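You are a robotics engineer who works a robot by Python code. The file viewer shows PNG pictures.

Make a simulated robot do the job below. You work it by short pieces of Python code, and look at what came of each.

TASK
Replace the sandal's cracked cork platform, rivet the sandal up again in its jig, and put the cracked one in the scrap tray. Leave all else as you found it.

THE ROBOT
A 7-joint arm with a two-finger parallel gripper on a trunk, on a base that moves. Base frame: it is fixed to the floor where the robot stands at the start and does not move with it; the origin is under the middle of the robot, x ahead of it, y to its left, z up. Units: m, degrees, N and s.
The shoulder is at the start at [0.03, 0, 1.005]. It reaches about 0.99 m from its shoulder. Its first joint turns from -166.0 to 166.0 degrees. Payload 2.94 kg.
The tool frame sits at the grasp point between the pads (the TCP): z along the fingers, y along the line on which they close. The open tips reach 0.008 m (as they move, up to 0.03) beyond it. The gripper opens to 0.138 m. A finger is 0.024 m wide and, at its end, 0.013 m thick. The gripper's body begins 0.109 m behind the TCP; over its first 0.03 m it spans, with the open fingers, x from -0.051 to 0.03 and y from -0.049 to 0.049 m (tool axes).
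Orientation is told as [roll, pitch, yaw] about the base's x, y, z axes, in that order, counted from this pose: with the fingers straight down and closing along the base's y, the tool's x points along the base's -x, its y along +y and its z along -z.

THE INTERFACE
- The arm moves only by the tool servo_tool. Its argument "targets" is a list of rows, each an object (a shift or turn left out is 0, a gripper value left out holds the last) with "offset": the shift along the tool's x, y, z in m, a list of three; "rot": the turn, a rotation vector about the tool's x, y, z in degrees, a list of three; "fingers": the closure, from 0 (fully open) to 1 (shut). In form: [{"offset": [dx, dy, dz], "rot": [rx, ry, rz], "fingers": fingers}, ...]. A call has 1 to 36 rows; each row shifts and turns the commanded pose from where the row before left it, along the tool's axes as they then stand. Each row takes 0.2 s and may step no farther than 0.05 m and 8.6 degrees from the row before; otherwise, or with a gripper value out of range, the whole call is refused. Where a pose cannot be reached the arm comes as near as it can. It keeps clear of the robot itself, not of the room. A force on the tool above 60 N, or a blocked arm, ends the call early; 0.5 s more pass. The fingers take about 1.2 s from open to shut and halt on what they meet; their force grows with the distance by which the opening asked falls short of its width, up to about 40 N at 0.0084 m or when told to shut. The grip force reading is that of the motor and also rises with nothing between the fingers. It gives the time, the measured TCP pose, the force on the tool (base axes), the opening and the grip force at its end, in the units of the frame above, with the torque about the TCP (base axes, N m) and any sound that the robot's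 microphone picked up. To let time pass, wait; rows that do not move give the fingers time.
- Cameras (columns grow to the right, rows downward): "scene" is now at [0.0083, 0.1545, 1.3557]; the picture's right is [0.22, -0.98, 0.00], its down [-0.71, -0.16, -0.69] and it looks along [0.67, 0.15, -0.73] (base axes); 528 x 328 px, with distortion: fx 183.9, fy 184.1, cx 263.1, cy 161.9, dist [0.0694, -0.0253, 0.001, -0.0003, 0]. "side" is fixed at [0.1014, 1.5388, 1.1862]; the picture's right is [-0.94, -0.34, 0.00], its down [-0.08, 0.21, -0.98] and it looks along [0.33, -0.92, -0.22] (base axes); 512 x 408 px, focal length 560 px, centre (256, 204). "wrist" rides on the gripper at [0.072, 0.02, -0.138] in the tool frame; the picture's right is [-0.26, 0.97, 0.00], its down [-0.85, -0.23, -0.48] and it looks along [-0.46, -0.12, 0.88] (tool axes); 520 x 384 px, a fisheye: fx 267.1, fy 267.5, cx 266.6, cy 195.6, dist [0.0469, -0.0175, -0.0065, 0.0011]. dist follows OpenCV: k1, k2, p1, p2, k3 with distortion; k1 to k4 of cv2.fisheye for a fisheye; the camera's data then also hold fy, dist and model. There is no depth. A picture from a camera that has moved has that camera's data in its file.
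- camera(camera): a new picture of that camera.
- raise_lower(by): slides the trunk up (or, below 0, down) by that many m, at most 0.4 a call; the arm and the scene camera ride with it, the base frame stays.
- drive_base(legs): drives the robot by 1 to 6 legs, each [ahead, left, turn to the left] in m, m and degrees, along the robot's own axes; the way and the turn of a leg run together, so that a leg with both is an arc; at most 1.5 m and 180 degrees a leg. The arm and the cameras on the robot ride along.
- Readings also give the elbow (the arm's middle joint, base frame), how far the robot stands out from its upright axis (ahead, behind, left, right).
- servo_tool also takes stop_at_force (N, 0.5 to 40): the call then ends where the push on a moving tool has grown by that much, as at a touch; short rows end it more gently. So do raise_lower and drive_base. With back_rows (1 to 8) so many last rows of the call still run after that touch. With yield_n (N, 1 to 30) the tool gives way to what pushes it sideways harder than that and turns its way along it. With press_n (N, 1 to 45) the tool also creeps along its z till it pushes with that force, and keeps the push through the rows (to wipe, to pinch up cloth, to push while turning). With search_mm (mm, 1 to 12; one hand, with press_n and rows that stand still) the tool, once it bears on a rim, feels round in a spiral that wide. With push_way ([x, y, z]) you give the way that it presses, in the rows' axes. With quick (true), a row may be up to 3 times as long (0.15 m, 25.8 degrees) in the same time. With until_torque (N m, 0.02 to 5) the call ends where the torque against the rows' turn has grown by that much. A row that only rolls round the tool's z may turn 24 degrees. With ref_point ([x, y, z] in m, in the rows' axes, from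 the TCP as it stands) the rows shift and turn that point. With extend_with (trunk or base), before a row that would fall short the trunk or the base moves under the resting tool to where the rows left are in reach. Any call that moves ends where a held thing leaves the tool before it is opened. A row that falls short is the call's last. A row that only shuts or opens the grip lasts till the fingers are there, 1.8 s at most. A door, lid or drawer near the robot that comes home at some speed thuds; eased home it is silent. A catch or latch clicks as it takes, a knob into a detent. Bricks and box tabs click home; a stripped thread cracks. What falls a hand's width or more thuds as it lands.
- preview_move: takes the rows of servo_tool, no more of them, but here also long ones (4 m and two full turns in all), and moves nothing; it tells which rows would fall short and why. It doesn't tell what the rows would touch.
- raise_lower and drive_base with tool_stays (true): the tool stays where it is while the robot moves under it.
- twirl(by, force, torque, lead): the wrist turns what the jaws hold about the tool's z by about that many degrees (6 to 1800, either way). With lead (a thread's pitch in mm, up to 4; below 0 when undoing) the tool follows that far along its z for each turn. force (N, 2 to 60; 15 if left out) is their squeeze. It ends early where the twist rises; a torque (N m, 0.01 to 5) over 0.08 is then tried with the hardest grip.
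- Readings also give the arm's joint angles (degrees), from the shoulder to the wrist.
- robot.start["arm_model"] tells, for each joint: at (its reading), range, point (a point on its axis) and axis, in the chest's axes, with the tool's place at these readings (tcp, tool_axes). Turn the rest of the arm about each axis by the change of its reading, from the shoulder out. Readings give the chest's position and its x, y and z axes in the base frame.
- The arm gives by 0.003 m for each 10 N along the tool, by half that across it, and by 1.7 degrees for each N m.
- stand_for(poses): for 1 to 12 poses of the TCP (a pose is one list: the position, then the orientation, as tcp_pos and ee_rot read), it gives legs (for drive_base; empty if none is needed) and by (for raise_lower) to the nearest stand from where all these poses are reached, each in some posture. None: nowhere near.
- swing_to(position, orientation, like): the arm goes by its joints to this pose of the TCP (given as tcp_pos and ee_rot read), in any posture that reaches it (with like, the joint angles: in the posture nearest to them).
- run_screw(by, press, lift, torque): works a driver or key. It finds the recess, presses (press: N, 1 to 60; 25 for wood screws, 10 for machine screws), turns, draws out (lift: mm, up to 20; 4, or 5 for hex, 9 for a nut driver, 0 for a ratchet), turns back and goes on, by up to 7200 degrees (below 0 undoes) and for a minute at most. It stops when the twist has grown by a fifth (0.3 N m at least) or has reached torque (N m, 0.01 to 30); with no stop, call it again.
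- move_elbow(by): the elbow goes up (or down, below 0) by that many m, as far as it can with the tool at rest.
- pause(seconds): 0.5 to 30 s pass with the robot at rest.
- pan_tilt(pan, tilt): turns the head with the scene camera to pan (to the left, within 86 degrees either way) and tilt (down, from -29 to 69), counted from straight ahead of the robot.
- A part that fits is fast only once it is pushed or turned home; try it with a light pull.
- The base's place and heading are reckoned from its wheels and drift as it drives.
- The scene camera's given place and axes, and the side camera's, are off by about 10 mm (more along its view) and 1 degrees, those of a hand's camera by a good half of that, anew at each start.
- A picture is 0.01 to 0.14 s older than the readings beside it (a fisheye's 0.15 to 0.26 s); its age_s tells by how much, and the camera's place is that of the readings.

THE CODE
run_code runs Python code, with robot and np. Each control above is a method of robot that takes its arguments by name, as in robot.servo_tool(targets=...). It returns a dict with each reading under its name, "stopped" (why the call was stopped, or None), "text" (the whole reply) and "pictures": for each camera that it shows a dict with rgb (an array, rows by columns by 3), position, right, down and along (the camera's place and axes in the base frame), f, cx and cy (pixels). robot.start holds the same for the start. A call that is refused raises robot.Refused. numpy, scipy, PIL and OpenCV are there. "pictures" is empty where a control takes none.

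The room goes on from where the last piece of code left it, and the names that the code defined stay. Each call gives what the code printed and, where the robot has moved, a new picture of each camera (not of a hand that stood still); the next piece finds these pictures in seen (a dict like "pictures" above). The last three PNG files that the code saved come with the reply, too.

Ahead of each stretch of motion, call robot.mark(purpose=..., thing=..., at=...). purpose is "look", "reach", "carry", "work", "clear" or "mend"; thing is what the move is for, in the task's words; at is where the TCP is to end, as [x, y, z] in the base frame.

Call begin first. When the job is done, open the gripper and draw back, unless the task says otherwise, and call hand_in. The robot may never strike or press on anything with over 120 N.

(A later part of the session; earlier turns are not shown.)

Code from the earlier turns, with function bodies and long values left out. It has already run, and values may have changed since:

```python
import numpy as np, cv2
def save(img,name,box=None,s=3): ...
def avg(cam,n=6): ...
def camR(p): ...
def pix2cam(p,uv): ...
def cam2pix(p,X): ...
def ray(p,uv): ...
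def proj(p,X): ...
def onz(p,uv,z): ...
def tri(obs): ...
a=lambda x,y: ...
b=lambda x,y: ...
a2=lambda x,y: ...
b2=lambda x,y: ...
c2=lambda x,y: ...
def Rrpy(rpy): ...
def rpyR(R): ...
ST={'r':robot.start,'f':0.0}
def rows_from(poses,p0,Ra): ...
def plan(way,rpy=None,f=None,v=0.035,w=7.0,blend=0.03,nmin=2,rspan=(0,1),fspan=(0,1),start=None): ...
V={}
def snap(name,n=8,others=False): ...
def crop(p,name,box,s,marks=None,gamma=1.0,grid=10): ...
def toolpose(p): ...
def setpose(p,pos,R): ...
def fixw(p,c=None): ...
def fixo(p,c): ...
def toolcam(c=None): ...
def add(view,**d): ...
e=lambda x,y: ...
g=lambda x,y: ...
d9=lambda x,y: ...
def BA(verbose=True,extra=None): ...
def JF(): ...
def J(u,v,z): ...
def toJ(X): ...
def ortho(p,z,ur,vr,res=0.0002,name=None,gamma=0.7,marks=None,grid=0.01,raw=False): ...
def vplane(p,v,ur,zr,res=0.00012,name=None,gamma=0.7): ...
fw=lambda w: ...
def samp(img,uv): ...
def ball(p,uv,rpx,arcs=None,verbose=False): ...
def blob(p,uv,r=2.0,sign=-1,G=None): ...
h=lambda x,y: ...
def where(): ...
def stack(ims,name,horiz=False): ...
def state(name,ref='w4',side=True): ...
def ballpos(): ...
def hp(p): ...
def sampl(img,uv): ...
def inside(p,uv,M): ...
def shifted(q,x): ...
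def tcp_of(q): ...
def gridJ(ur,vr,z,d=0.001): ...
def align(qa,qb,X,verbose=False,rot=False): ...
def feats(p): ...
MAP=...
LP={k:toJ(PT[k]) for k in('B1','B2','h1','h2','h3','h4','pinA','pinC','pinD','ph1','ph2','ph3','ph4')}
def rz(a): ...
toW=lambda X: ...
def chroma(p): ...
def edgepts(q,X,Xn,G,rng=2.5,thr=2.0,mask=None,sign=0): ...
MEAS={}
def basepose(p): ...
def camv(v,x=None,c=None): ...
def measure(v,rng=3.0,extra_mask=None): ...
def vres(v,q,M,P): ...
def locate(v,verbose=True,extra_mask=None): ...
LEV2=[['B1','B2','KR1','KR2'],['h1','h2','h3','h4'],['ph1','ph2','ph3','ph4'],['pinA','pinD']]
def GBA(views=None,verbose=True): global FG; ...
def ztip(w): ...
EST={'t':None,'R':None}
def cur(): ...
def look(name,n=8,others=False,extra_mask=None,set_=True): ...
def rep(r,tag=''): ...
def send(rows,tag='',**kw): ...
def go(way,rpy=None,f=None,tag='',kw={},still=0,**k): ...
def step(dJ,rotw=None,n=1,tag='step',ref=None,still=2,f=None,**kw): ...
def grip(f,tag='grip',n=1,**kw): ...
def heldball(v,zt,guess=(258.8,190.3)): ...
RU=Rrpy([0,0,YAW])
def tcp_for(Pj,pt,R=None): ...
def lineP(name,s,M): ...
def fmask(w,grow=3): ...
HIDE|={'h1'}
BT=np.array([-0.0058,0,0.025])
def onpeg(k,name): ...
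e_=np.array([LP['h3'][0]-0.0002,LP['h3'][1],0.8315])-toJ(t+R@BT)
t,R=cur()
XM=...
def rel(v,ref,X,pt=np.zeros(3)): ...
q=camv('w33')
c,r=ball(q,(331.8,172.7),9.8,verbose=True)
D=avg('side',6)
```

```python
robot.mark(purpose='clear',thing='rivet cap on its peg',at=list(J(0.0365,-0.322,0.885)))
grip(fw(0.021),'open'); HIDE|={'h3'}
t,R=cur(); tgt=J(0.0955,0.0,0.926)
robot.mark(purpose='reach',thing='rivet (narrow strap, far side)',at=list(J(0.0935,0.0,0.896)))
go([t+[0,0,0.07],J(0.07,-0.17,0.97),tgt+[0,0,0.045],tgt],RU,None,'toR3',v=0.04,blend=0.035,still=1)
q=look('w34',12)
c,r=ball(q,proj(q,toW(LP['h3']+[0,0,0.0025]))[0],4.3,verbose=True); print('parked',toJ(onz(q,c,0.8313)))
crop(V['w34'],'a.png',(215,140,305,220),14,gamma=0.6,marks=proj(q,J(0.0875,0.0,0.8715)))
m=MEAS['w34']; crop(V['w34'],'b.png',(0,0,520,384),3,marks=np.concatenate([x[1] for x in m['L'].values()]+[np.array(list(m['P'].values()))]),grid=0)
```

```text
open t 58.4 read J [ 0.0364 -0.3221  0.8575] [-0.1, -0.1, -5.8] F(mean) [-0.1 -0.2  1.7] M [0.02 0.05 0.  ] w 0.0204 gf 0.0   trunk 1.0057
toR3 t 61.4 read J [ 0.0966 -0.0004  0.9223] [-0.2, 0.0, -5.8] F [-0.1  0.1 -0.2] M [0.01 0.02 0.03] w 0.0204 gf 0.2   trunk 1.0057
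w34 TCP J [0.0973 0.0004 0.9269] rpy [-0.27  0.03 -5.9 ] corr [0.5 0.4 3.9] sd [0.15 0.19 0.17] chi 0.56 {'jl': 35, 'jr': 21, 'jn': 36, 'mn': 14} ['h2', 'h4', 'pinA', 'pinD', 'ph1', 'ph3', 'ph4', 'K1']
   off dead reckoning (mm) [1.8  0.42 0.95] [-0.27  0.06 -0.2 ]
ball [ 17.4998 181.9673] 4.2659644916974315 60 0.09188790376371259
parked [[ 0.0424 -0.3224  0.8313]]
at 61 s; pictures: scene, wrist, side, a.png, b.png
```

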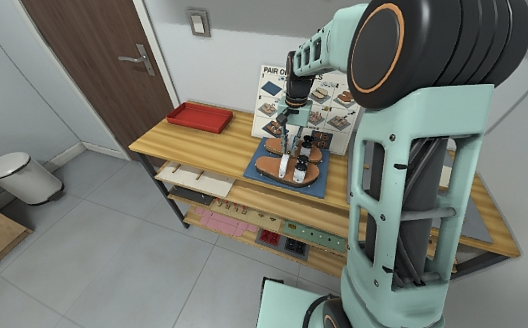

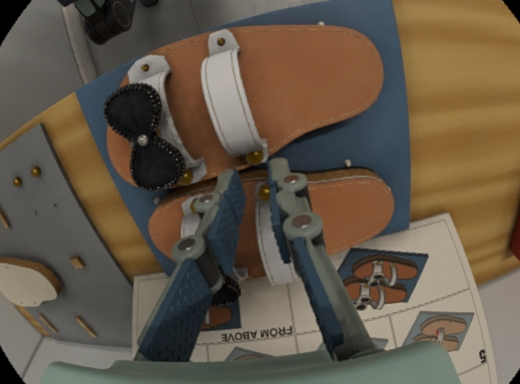

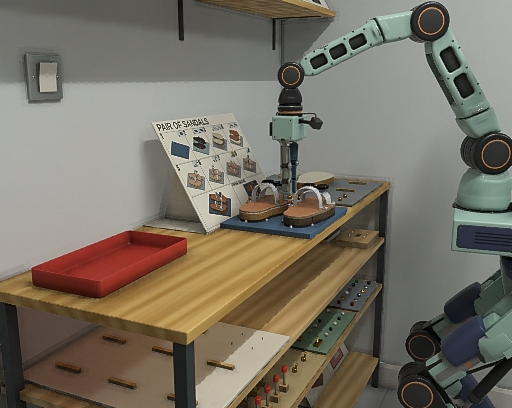

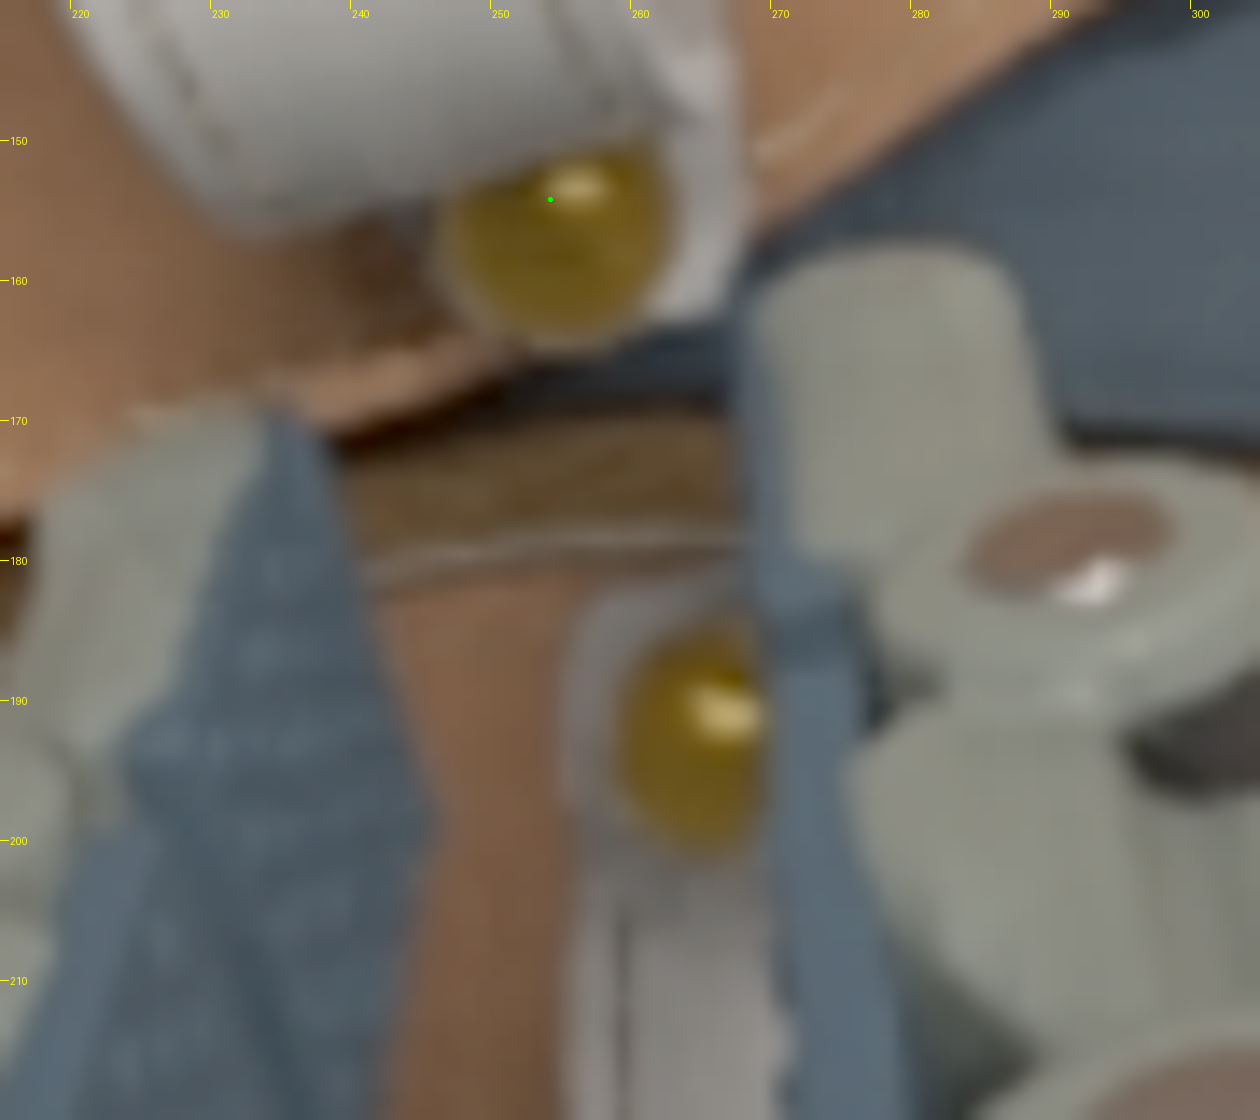

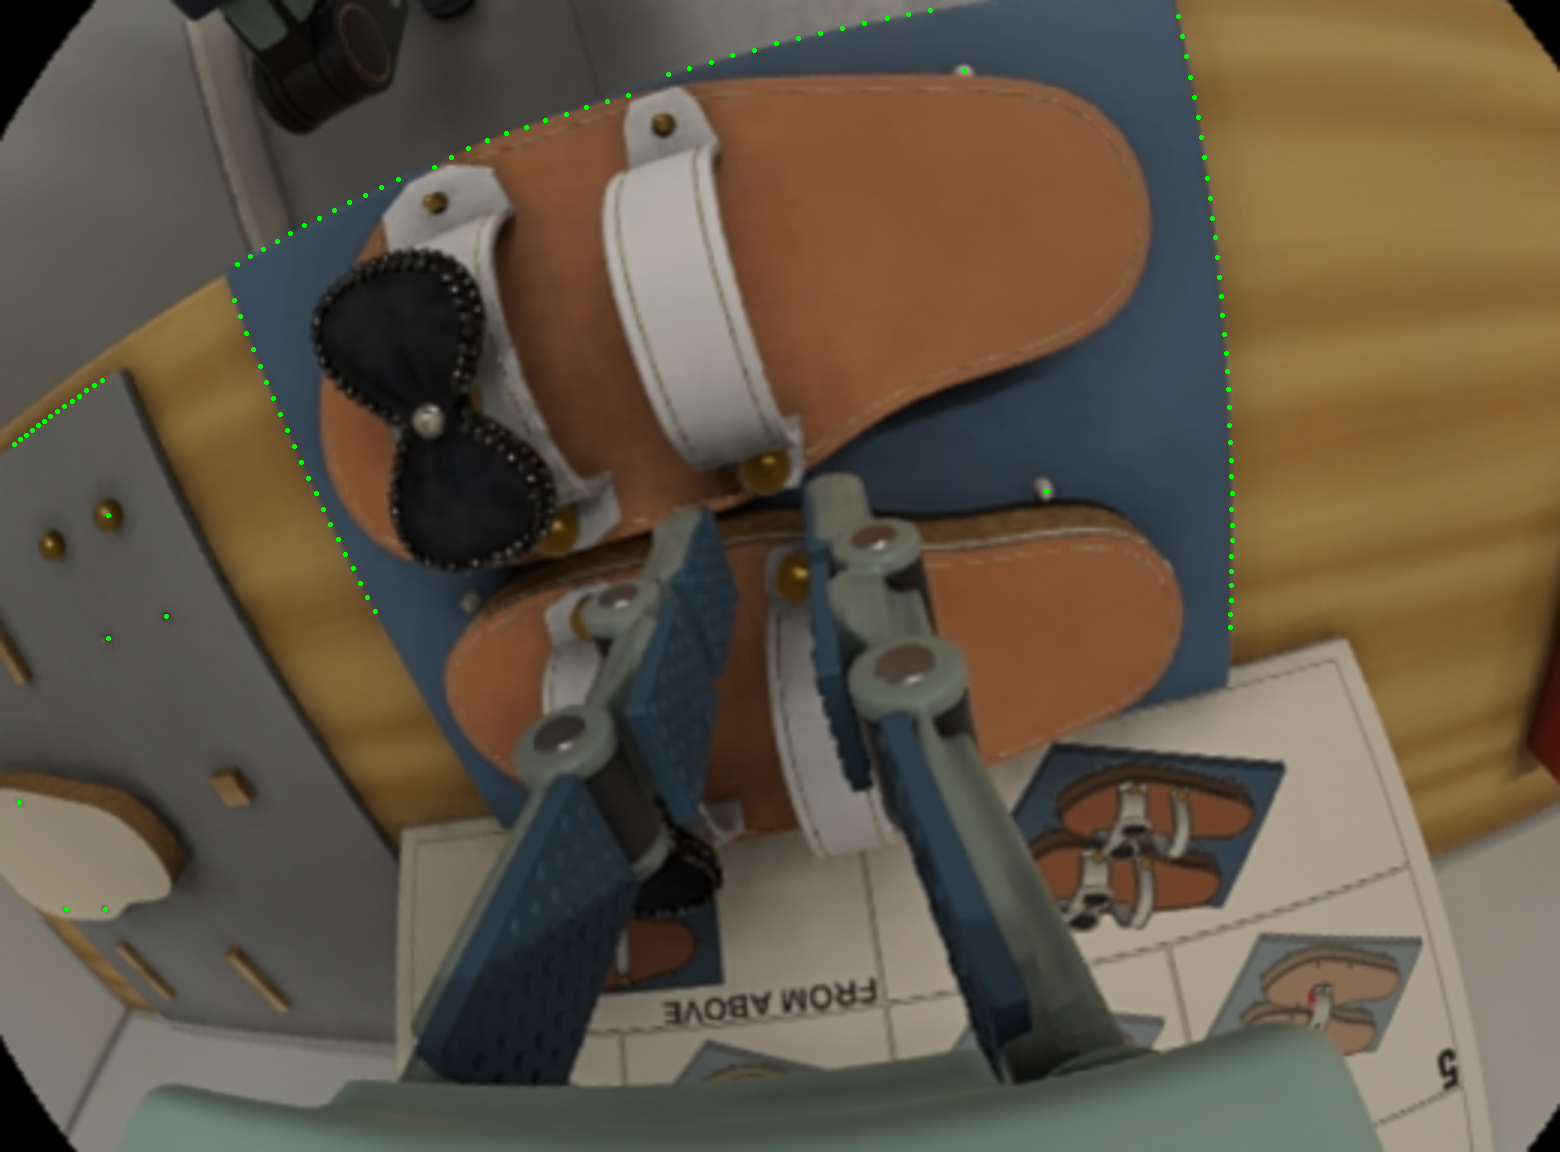

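```python
def resid(v,x=None):
    q=camv(v,x); m=MEAS[v]
    for nm,(s,uv,n) in m['L'].items():
        r=((proj(q,toW(lineP(nm,s,MAP)))-uv)*n).sum(1); print('  ',nm,r[::max(1,len(r)//10)].round(1))
    print('  ',{k:(proj(q,toW(LP[k]))[0]-uv).round(1).tolist() for k,uv in m['P'].items()})
print(toJ(toolpose(V['w34'])[0]),toJ(V['w34']['r']['tcp_pos']),V['w34']['r']['joint angles'],V['w34']['r']['robot x, y, heading'],V['w34']['r']['chest axes'],V['w34']['age_s'])
resid('w34',np.zeros(6)); print(); resid('w34')
r=rep(robot.pause(seconds=0.5),'pause'); q=look('w35',12,others=True); print(toJ(toolpose(V['w35'])[0]))
for v in ('w22','w25','w30'): print(v,V[v]['r']['joint angles'])
```

```text
[0.0971 0.0003 0.9237] [ 0.0966 -0.0004  0.9223] [-20.1, 23.9, -1.0, 92.5, 0.2, 63.7, 24.9] [-0.0021, -0.0021, 0.0] [[1.0, 0.0, 0.0], [0.0, 1.0, 0.0], [0.0, 0.0, 1.0]] 0.224
   jl [-2.3 -2.3 -2.2 -2.3 -2.2 -2.2 -2.2 -2.2 -2.1 -2.1 -2.1 -2. ]
   jr [2.3 2.2 2.3 2.2 2.3 2.2 2.2 2.2 2.1 2.2 2.1]
   jn [-0.1 -0.   0.1  0.1 -1.1  0.  -0.9 -1.9  0.3  0.1  0.3  0.1]
   mn [-0.2 -0.3 -0.3 -0.3 -0.2 -0.2 -0.1 -0.2 -0.4 -0.4 -0.2 -0.2 -0.3 -0.2]
   {'h2': [-1.8, 1.9], 'h4': [-1.9, 1.5], 'pinA': [1.6, -0.3], 'pinD': [1.5, 1.2], 'ph1': [-1.4, 1.8], 'ph3': [-1.3, 1.7], 'ph4': [-1.1, 1.9], 'K1': [-1.9, 1.4]}

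   jl [ 0.1  0.   0.1 -0.   0.  -0.1 -0.1 -0.1 -0.1 -0.1 -0.2 -0.2]
   jr [ 0.1 -0.   0.  -0.   0.   0.  -0.  -0.  -0.   0.  -0. ]
   jn [ 0.2  0.3  0.4  0.4 -0.8  0.3 -0.6 -1.6  0.5  0.3  0.5  0.3]
   mn [-0.  -0.1 -0.  -0.1  0.   0.   0.1  0.  -0.2 -0.2 -0.  -0.  -0.1 -0. ]
   {'h2': [-0.2, 0.1], 'h4': [-0.3, -0.2], 'pinA': [-0.0, -0.2], 'pinD': [-0.1, -0.8], 'ph1': [-0.1, 0.2], 'ph3': [-0.2, -0.1], 'ph4': [-0.1, 0.3], 'K1': [-0.1, -0.1]}
pause t 61.9 read J [ 0.0966 -0.0006  0.9226] [-0.1, -0.1, -5.8] F(mean) [-0.1 -0.   0.3] M [ 0.   -0.02 -0.01] w 0.0204 gf 0.1   trunk 1.0057
w35 TCP J [ 0.0971 -0.0003  0.9235] rpy [-0.15 -0.02 -5.89] corr [ 0.2 -0.   0.1] sd [0.15 0.15 0.15] chi 0.48 {'jl': 35, 'jr': 21, 'jn': 35, 'mn': 13} ['h2', 'h4', 'pinA', 'pinD', 'ph1', 'ph3', 'ph4', 'K1']
   off dead reckoning (mm) [-0.12 -0.68 -3.47] [ 0.11 -0.07  0.01]
[0.0972 0.0001 0.924 ]
w22 [1.9, 13.9, -13.6, 117.6, 4.1, 48.8, -12.1]
w25 [-16.7, 7.1, 1.3, 117.8, -0.1, 55.1, 23.7]
w30 [7.3, 14.9, -15.6, 116.6, 5.1, 49.0, -19.9]
at 62 s; pictures: scene, wrist, side
```

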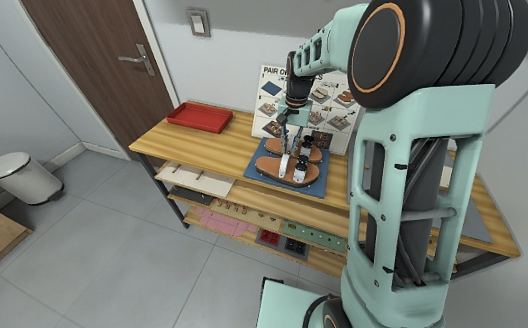

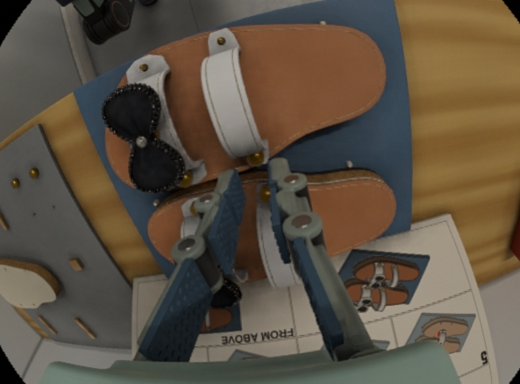

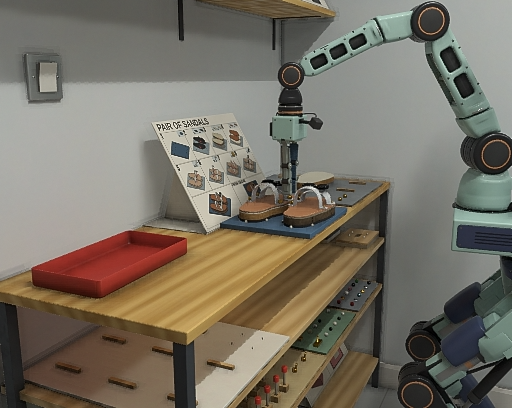

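```python
for v in ('w22','w30','w34','w25','w29','w32','w31','w14','w5'): MEAS.pop(v,None)
LP['K3']=np.array([0.0424,-0.3224,0.8313]); LEV2.append(['K1','K3'])
locate('w35')
# keep the near edge of the jig only where the sandal does not hide it
def cleanjn(v):
    if 'jn' in MEAS[v]['L']:
        s,uv,n=MEAS[v]['L']['jn']; r=((proj(camv(v),toW(lineP('jn',s,MAP)))-uv)*n).sum(1); ok=np.abs(r-np.median(r))<0.35; MEAS[v]['L']['jn']=(s[ok],uv[ok],n[ok])
cleanjn('w35'); locate('w33'); GBA(verbose=True)
q=camv('w35'); EST['t'],EST['R']=tcp_of(q); print(toJ(EST['t']))
zc=LP['KR1'][2]
c,r=ball(q,(254.8,157),8.3,arcs=[(0,190),(335,360)],verbose=True); cap=toJ(onz(q,c,zc))[0]; print('R3',cap)
c,r=ball(q,(184.5,179),8.0,arcs=[(0,120),(300,360)],verbose=True); print('R4',toJ(onz(q,c,zc))[0])
for uv in ((221,41),(144,67)):
    c,amp,sg=blob(q,uv,r=4.5,G=V['w35']['rgb'][...,2].astype(float)); print(c,amp,sg,toJ(onz(q,c,0.868)))
crop(V['w35'],'a.png',(125,20,285,200),8,gamma=0.6)
```

```text
w35 TCP J [ 0.0972 -0.0003  0.9235] rpy [-0.15 -0.02 -5.89] corr [ 0.2 -0.   0.1] sd [0.15 0.15 0.15] chi 0.48 {'jl': 35, 'jr': 21, 'jn': 35, 'mn': 13} ['h2', 'h4', 'pinA', 'pinD', 'ph1', 'ph3', 'ph4', 'K1', 'K3']
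w33 TCP J [ 0.0363 -0.3223  0.8578] rpy [-0.09 -0.02 -5.85] corr [-0.1 -0.   0.5] sd [0.11 0.17 0.41] chi 0.21 {'jnb': 9, 'ml': 42, 'mnb': 52} ['h2', 'ph2']
cam [0.7186 6.3982 1.8216] [-0.0903  0.1574 -0.654 ] sd [0.2776 0.1514 0.7195] [0.0437 0.0493 0.0335]
finger [ 0.0117  0.0005  0.0133  0.0137 -0.0374  0.0131  0.0148 -0.0773] {0.0237: 0.0285, 0.0549: 0.0287, 0.1378: 0.0074}
{'psi': (-0.001, np.float64(0.8)), 'jv1': (0.1425, np.float64(0.4)), 'jv0': (-0.1567, np.float64(0.4)), 'ju0': (-0.0156, np.float64(0.4)), 'ju1': (0.2257, np.float64(10.0)), 'zj': (0.8352, np.float64(0.7)), 'zb': (0.8221, np.float64(0.7)), 'ju0b': (-0.0155, np.float64(0.3)), 'jv0b': (-0.1571, np.float64(0.6)), 'mv1': (-0.2318, np.float64(0.4)), 'mu0': (-0.0068, np.float64(0.3)), 'zm': (0.8259, np.float64(1.5)), 'mv0': (-0.6, np.float64(10.0))}
B1 [0.1214 0.0005 0.8719] [0.6 0.2 0.8]
B2 [ 0.1191 -0.0589  0.8718] [0.6 0.3 0.8]
h1 [ 0.043  -0.2726  0.8286] [0.4 0.6 0.7]
h2 [ 0.093  -0.2726  0.8286] [0.4 0.5 0.7]
h3 [ 0.043  -0.3224  0.8285] [0.4 0.5 0.7]
h4 [ 0.093  -0.3224  0.8286] [0.5 0.7 0.7]
pinA [0.0032 0.0759 0.8408] [0.4 0.2 0.7]
pinC [ 0.0086 -0.1022  0.837 ] [10. 10. 10.]
pinD [0.1265 0.0768 0.8406] [0.5 0.3 0.7]
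ph1 [ 0.1586 -0.4787  0.8535] [0.7 1.1 0.8]
ph2 [ 0.1563 -0.5383  0.8535] [0.8 1.3 0.8]
ph3 [ 0.2459 -0.4783  0.8535] [1.  1.5 0.8]
ph4 [ 0.2482 -0.5382  0.8535] [1.1 1.9 0.8]
KR1 [0.0005 0.0007 0.8718] [0.4 0.2 0.8]
KR2 [-0.0014 -0.0591  0.8718] [0.4 0.3 0.8]
K1 [ 0.0427 -0.2723  0.8308] [0.5 0.7 0.8]
K3 [ 0.0423 -0.3234  0.8308] [0.5 1.1 0.8]
view corr sd [0.3941 0.3822 0.415 ] [0.0288 0.0116 0.0493] cost 357.1834896976285 3282
[ 0.097  -0.0003  0.9235]
ball [256.1387 157.0421] 8.02235240243921 36 0.16951168395686933
R3 [0.0885 0.0007 0.8718]
ball [184.6526 177.0062] 8.513527293255521 31 0.10278354951026714
R4 [ 0.0895 -0.059   0.8718]
[220.5426  41.6538] -150.4612554252686 2.9999999999999996 [[ 0.0013 -0.0007  0.868 ]]
[144.9672  67.6169] -161.99288475197773 2.9999999999999996 [[-0.0002 -0.0593  0.868 ]]
at 62 s; pictures: a.png
```

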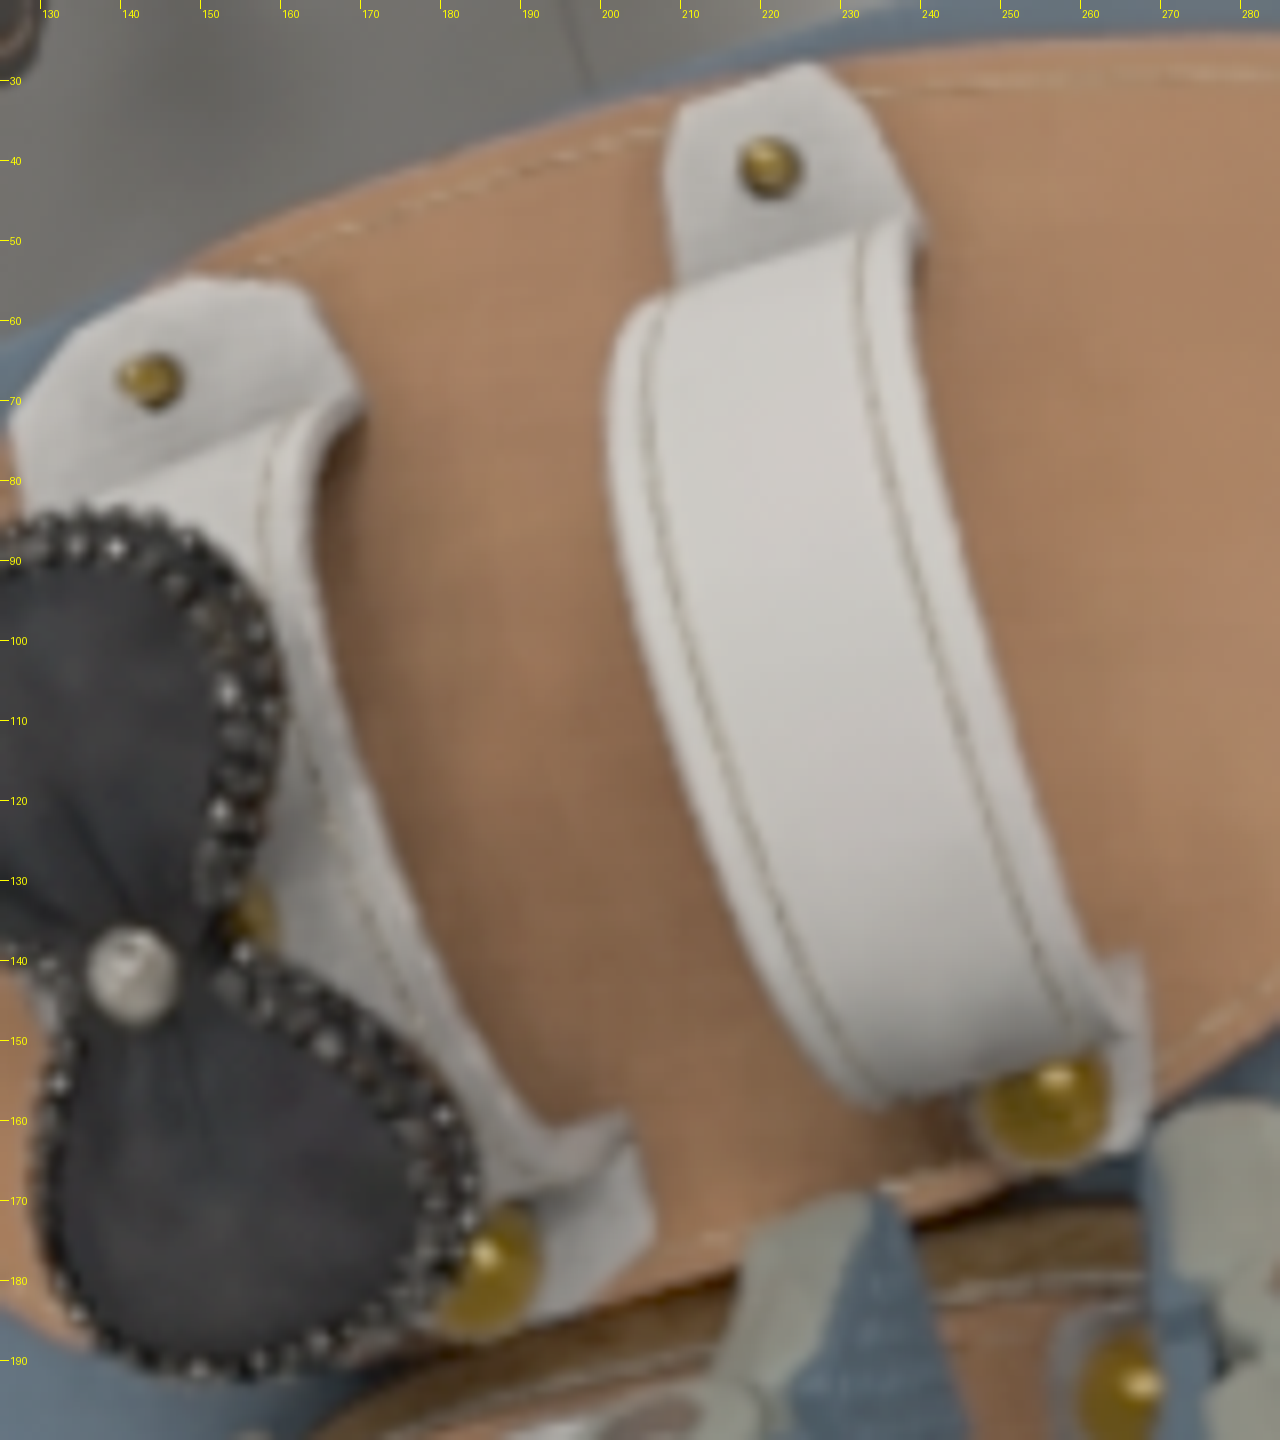

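```python
cap=np.array([0.0890,-0.0003,0.8715])
tgt=J(cap[0]+0.0058,cap[1],0.8958)
robot.mark(purpose='reach',thing='rivet (narrow strap, far side)',at=list(tgt))
go([tgt+[0,0,0.015],tgt],RU,fw(0.0175),'down',v=0.008,blend=0.005,still=1,kw=dict(stop_at_force=6))
grip(1.0); q=look('w36',6); t,R=cur(); BT=R.T@(J(*cap)-t); print(BT)
crop(V['w36'],'a.png',(215,135,305,215),10,gamma=0.55,marks=proj(q,J(*cap)))
```

```text
down t 64.0 read J [0.0939 0.     0.8964] [0.4, 0.1, -5.5] F [-0.3 -0.6  0.6] M [-0.01 -0.    0.  ] w 0.0176 gf 0.0   trunk 1.0057
grip t 64.8 read J [0.0937 0.0002 0.8963] [0.0, 0.0, -5.4] F(mean) [0.  0.3 1.5] M [-0.01  0.01 -0.06] w 0.0132 gf 40.2   trunk 1.0057
w36 TCP J [0.0941 0.0005 0.896 ] rpy [ 0.08 -0.01 -5.4 ] corr [ 0.2 -0.4 -0.1] sd [0.11 0.14 0.13] chi 0.37 {'jl': 35, 'jr': 21, 'jn': 32, 'mn': 6} ['h2', 'h4', 'pinA', 'pinD', 'ph3', 'ph4', 'K1']
   off dead reckoning (mm) [-0.65  0.75  0.24] [ 0.08 -0.02  0.3 ]
[ 0.0052 -0.0008  0.0245]
at 65 s; pictures: scene, wrist, side, a.png
```

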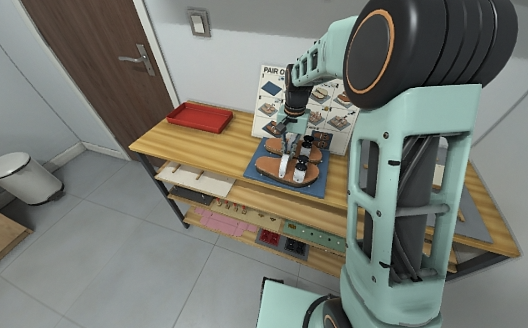

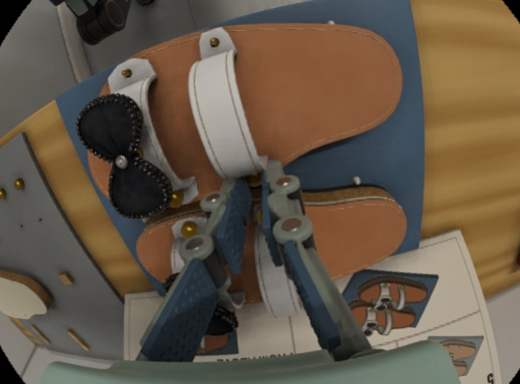

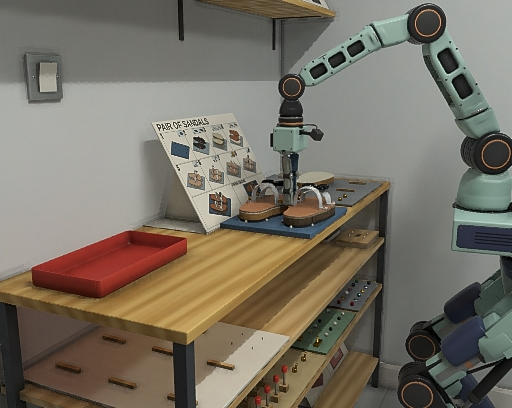

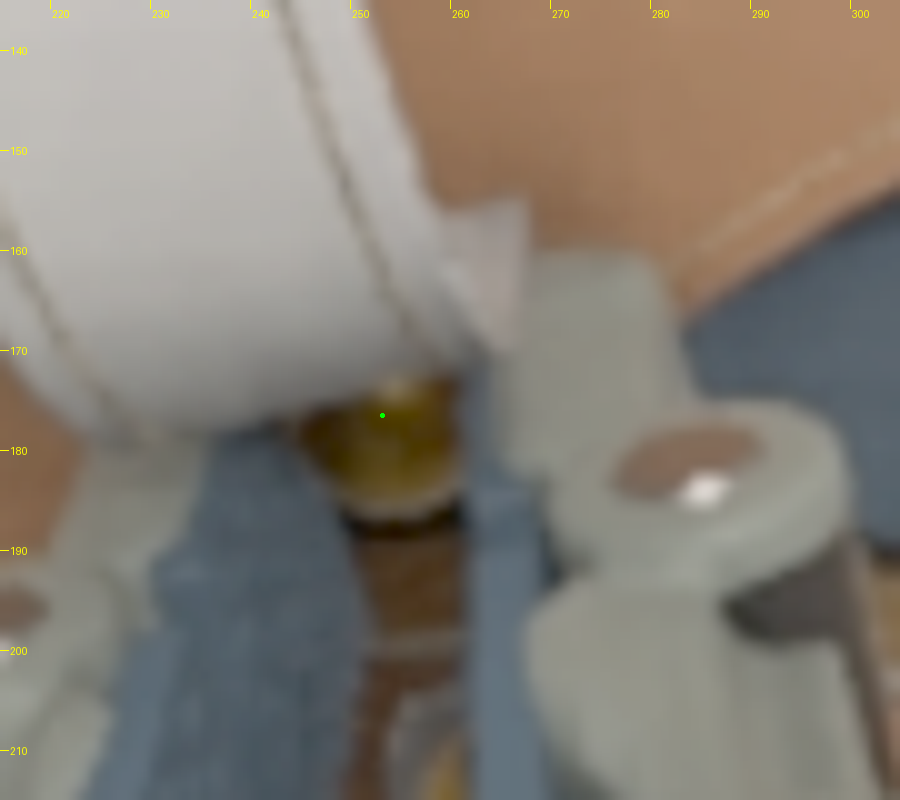

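```python
BT[1]=0
robot.mark(purpose='work',thing='rivet cap (narrow strap, far side): lever off',at=list(t+JF()@[0.007,0,-0.002]))
r=step([-0.0003,0.0,0.0],rotw=[0,17,0],n=7,ref=BT,tag='lean17',still=3)
q=look('w37',6,others=True); t,R=cur(); print('ball',toJ(t+R@BT))
crop(V['w37'],'a.png',(215,135,305,215),10,gamma=0.55)
crop(V['w37']['D'],'b.png',(262,170,342,235),14,gamma=0.55)
```

```text
lean17 t 66.9 read J [0.1006 0.0012 0.8955] [0.1, 17.0, -5.6] F(mean) [ 1.9 -2.5  2.2] M [-0.07 -0.04  0.  ] w 0.0129 gf 40.0  ['heard: pop'] trunk 1.0057
w37 TCP J [0.1011 0.0008 0.8945] rpy [ 0.09 17.11 -5.46] corr [ 0.4 -0.3 -0.4] sd [0.14 0.15 0.15] chi 0.44 {'jl': 35, 'jr': 21, 'jn': 22, 'mn': 16} ['h2', 'h4', 'pinD', 'ph3', 'K1', 'K3']
   off dead reckoning (mm) [0.26 0.36 1.01] [-0.06  0.13 -0.05]
ball [0.0889 0.0008 0.8725]
at 67 s; pictures: scene, wrist, side, a.png, b.png
```

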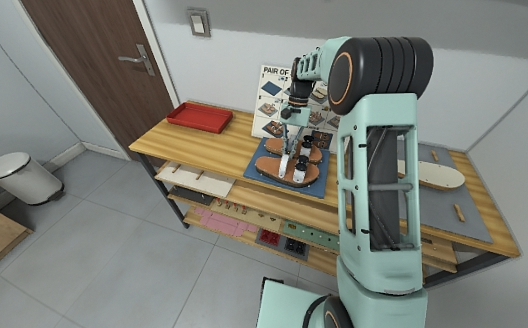

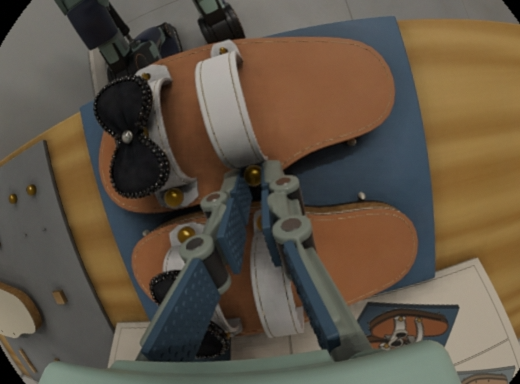

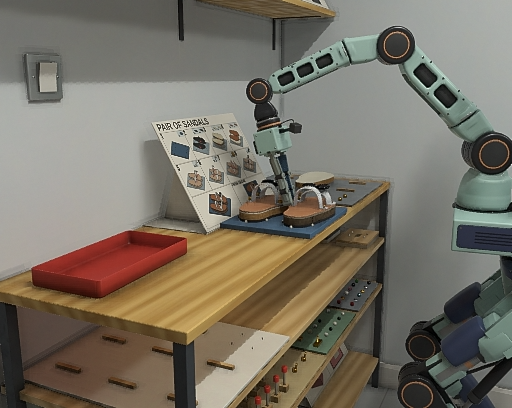

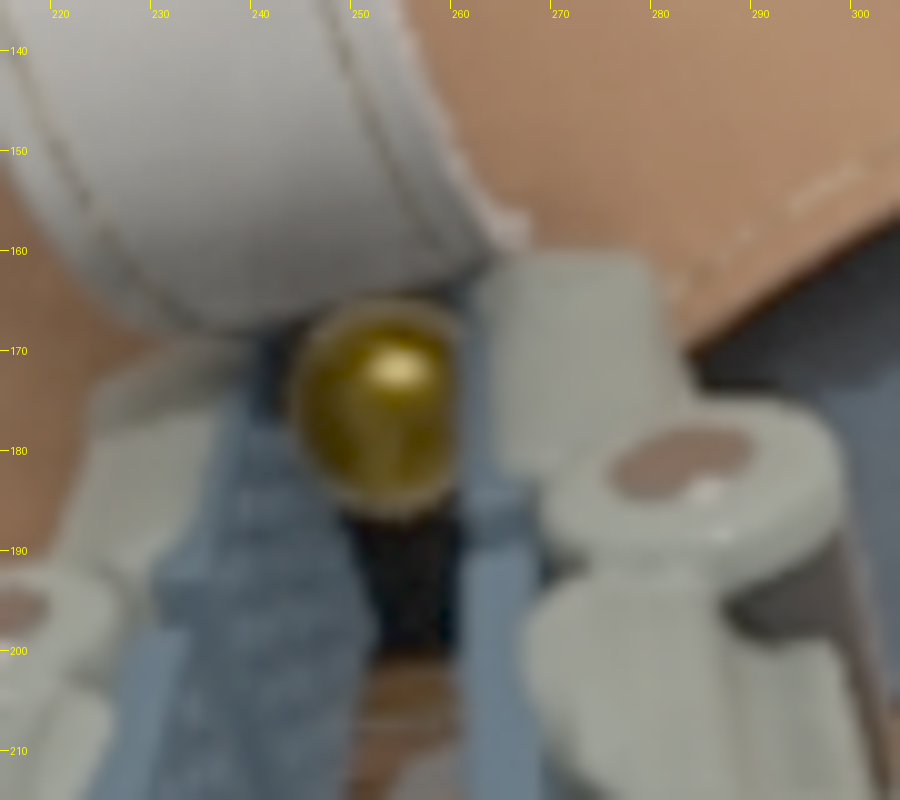

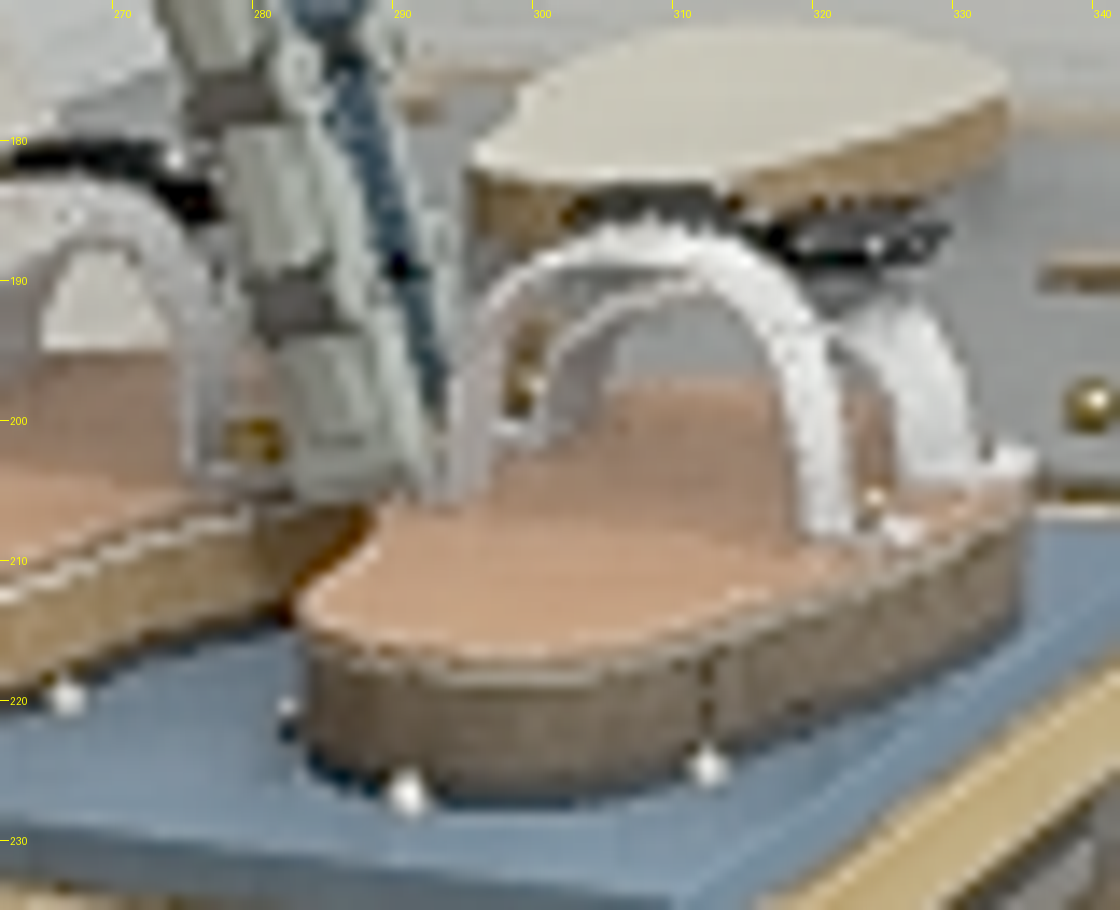

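```python
q=camv('w37'); c,r=ball(q,(173.5,197.5),9.3,arcs=[(0,170),(290,360)],verbose=True); print('R4',toJ(onz(q,c,0.8717)))
t,R=cur()
send([{'offset':list(R.T@JF()@[0.0009,-0.0012,0.0008]),'fingers':fw(0.016)},{'fingers':fw(0.019)}],'open')
EST['t']=t.copy()
step([0.0008,-0.0003,-0.0008],rotw=[0,-17.1,0],n=4,ref=BT,tag='upright',still=2)
q=look('w38',8); t,R=cur()
c,rr=ball(q,[254,177],9.8,arcs=[(20,175)],verbose=True); cap=toJ(onz(q,c,0.8717))[0]; print('cap',cap,'in tool',R.T@(J(*cap)-t))
crop(V['w38'],'a.png',(215,135,305,215),10,gamma=0.55,marks=[c])
```

```text
ball [174.4633 196.713 ] 9.312919413730375 37 0.12539436118360925
R4 [[ 0.0897 -0.0592  0.8717]]
open t 67.7 read J [ 0.1009 -0.0008  0.8938] [0.1, 17.2, -5.4] F [ 0.2 -0.3  0.5] M [0.02 0.02 0.02] w 0.0191 gf 0.6   trunk 1.0057
upright t 69.1 read J [0.0954 0.0002 0.896 ] [0.2, -0.3, -5.4] F(mean) [-0.3 -0.2  0. ] M [-0.01  0.02 -0.03] w 0.0191 gf 0.0   trunk 1.0057
w38 TCP J [ 0.0941 -0.0007  0.8965] rpy [ 0.4  -0.12 -5.44] corr [-0.7 -0.8  0.5] sd [0.12 0.15 0.13] chi 0.5 {'jl': 35, 'jr': 21, 'jn': 32, 'mn': 5} ['h2', 'h4', 'pinA', 'pinD', 'ph3', 'ph4', 'K1']
   off dead reckoning (mm) [-0.79 -1.17  0.26] [ 0.37 -0.16  0.03]
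ball [252.6824 178.6802] 10.578643470271453 19 0.24445504917830796
cap [ 0.0905 -0.0021  0.8717] in tool [ 0.0036 -0.0016  0.0248]
at 69 s; pictures: scene, wrist, side, a.png
```

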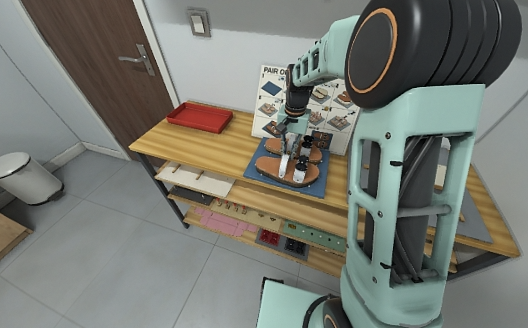

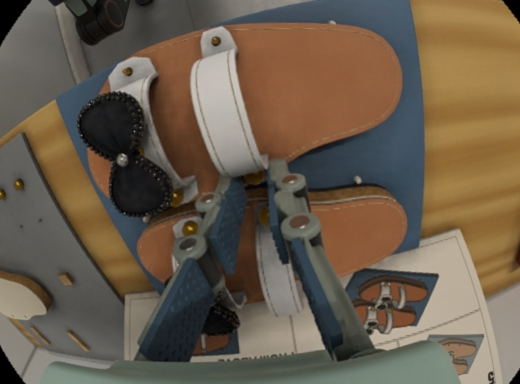

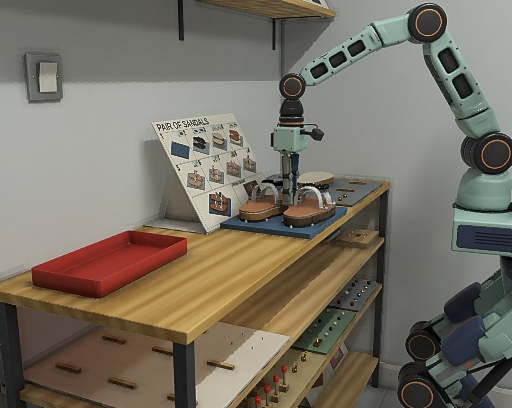

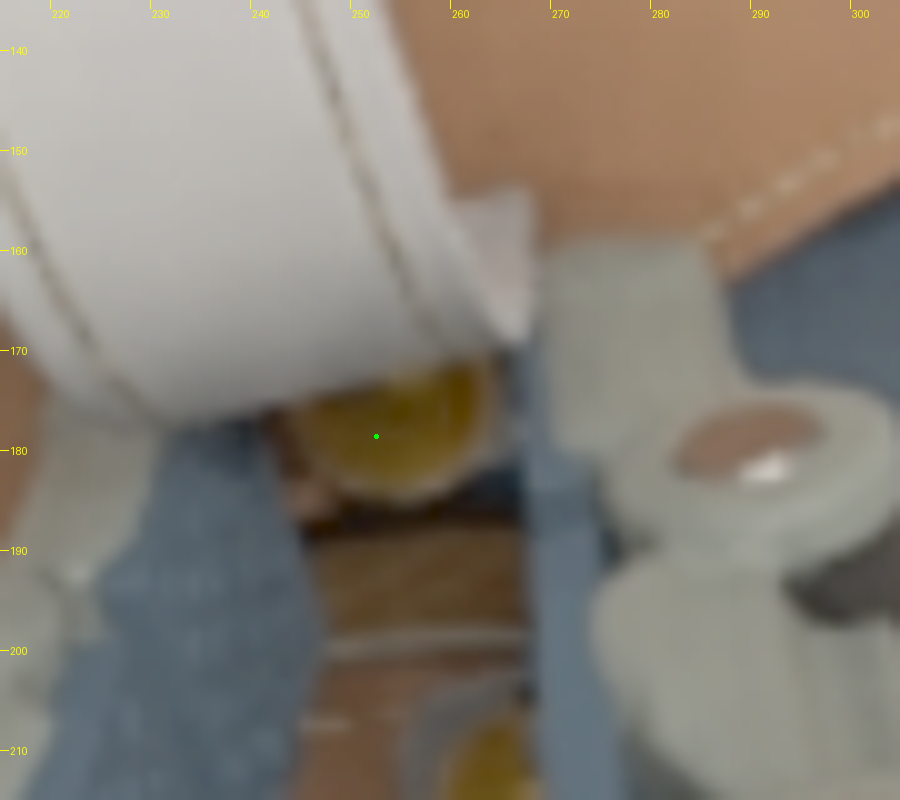

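```python
send([{'offset':[0.0003,0.0006,0.0002],'fingers':fw(0.016)},{'fingers':fw(0.0100)}],'grip')
BT=np.array([0.006,0,0.0248]); t,R=cur()
tgt=tcp_for((LP['h2'][0],LP['h2'][1],0.843),BT)
robot.mark(purpose='carry',thing='rivet cap to its peg on the mat',at=list(tgt-[0,0,0.012]))
step([0,0,0.006],n=2,tag='lift',still=0)
if ST['F'][2]>-1.6:
    go([t+[0,0,0.075]+JF()@[0.003,0,0],J(0.097,-0.15,0.965),tgt+[0,0,0.07],tgt],RU,None,'toPeg',v=0.04,blend=0.02,still=3)
    q=look('w39',10); t,R=cur()
    c,r=ball(q,(254,176),10,arcs=[(70,300)],verbose=True); tc=toolcam(); d=ray(tc,c)[0]; X=tc['position']+d*(0.0248-tc['position'][2])/d[2]; print(X)
    print('ball J',toJ(t+R@BT),'peg',LP['h2'])
    crop(V['w39'],'a.png',(215,135,305,215),10,gamma=0.6,marks=np.r_[proj(q,toW([LP['h2']+[0,0,dz] for dz in(-.0025,0,.0025)])),[c]])
```

```text
grip t 69.9 read J [0.0953 0.0002 0.896 ] [0.2, -0.3, -5.4] F [-1.   0.4 -0.4] M [ 0.02 -0.02 -0.01] w 0.0131 gf 10.3   trunk 1.0057
lift t 70.6 read J [ 0.0928 -0.0007  0.9027] [0.2, -0.3, -5.4] F [0.2 0.1 0.3] M [-0.03  0.01  0.03] w 0.0131 gf 9.9   trunk 1.0057
toPeg t 73.7 read J [ 0.098  -0.2737  0.8702] [-0.2, 0.0, -5.9] F(mean) [ 0.2 -0.3 -0.6] M [ 0.01 -0.02  0.  ] w 0.0131 gf 9.8   trunk 1.0057
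w39 TCP J [ 0.0986 -0.2735  0.8695] rpy [-0.16  0.07 -5.82] corr [ 0.4  0.  -0.3] sd [0.11 0.12 0.31] chi 0.57 {'ml': 36, 'mn': 44} ['h4', 'ph1', 'ph2', 'ph3', 'ph4', 'K1', 'K3']
   off dead reckoning (mm) [-0.5  -0.92  1.66] [-0.15  0.08 -0.12]
ball [254.1352 173.1083] 9.895124038351643 39 0.24279373545524763
[0.0073 0.0004 0.0248]
ball J [ 0.0925 -0.2736  0.8447] peg [ 0.093  -0.2726  0.8286]
at 74 s; pictures: scene, wrist, side, a.png
```

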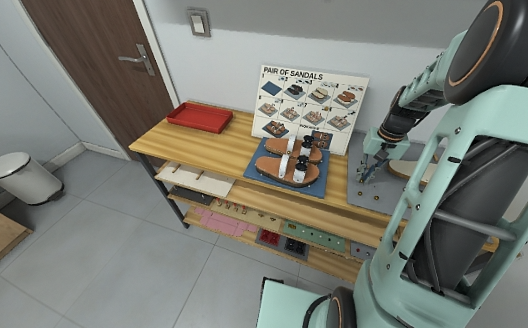

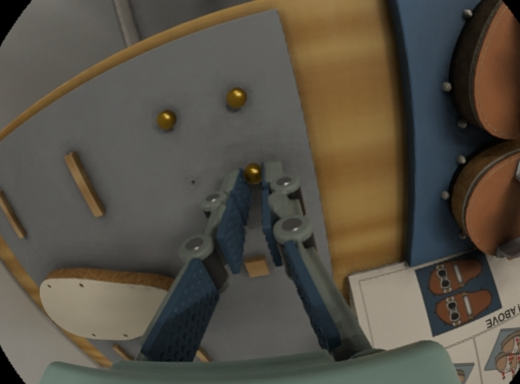

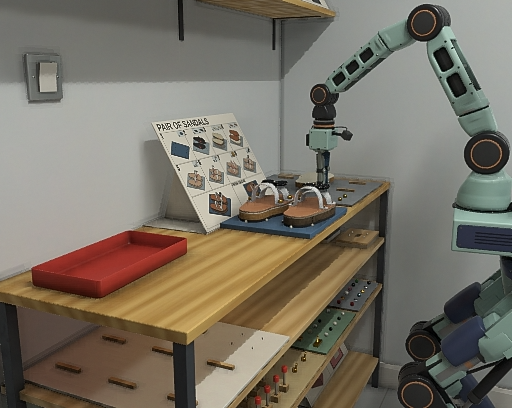

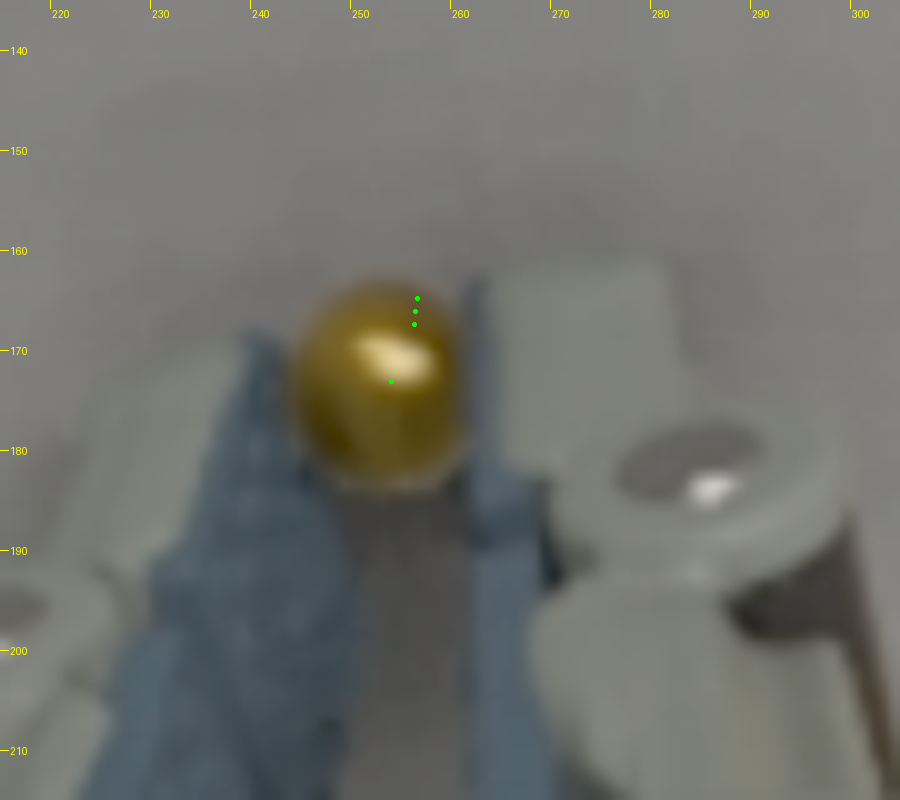

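```python
BT=np.array([0.0069,0,0.025])
def onpeg(k,name,z=0.8318):
    tgt=tcp_for((LP[k][0]-0.0002,LP[k][1],z),BT)
    robot.mark(purpose='carry',thing='rivet cap onto its peg on the mat',at=list(tgt))
    go([tgt+[0,0,0.008],tgt],RU,None,'onPeg',v=0.004,blend=0.003,still=3,kw=dict(stop_at_force=5))
    q=look(name,8); t,R=cur(); print('ball J',toJ(t+R@BT),'peg',LP[k]); return q
q=onpeg('h2','w40')
crop(V['w40'],'a.png',(215,135,305,215),10,gamma=0.6)
```

```text
onPeg t 75.7 read J [ 0.1016 -0.2725  0.8565] [-0.2, 0.0, -5.9] F(mean) [-0.6  0.   0.7] M [0.04 0.02 0.02] w 0.0131 gf 9.9   trunk 1.0057
w40 TCP J [ 0.1012 -0.2722  0.8572] rpy [-0.12  0.14 -5.91] corr [0.  0.3 0.8] sd [0.09 0.1  0.3 ] chi 0.54 {'ml': 34, 'mn': 40} ['h4', 'ph2', 'ph3', 'ph4', 'K1', 'K3']
   off dead reckoning (mm) [1.44 0.45 0.39] [-0.11  0.15 -0.21]
ball J [ 0.0942 -0.2722  0.8322] peg [ 0.093  -0.2726  0.8286]
at 76 s; pictures: scene, wrist, side, a.png
```

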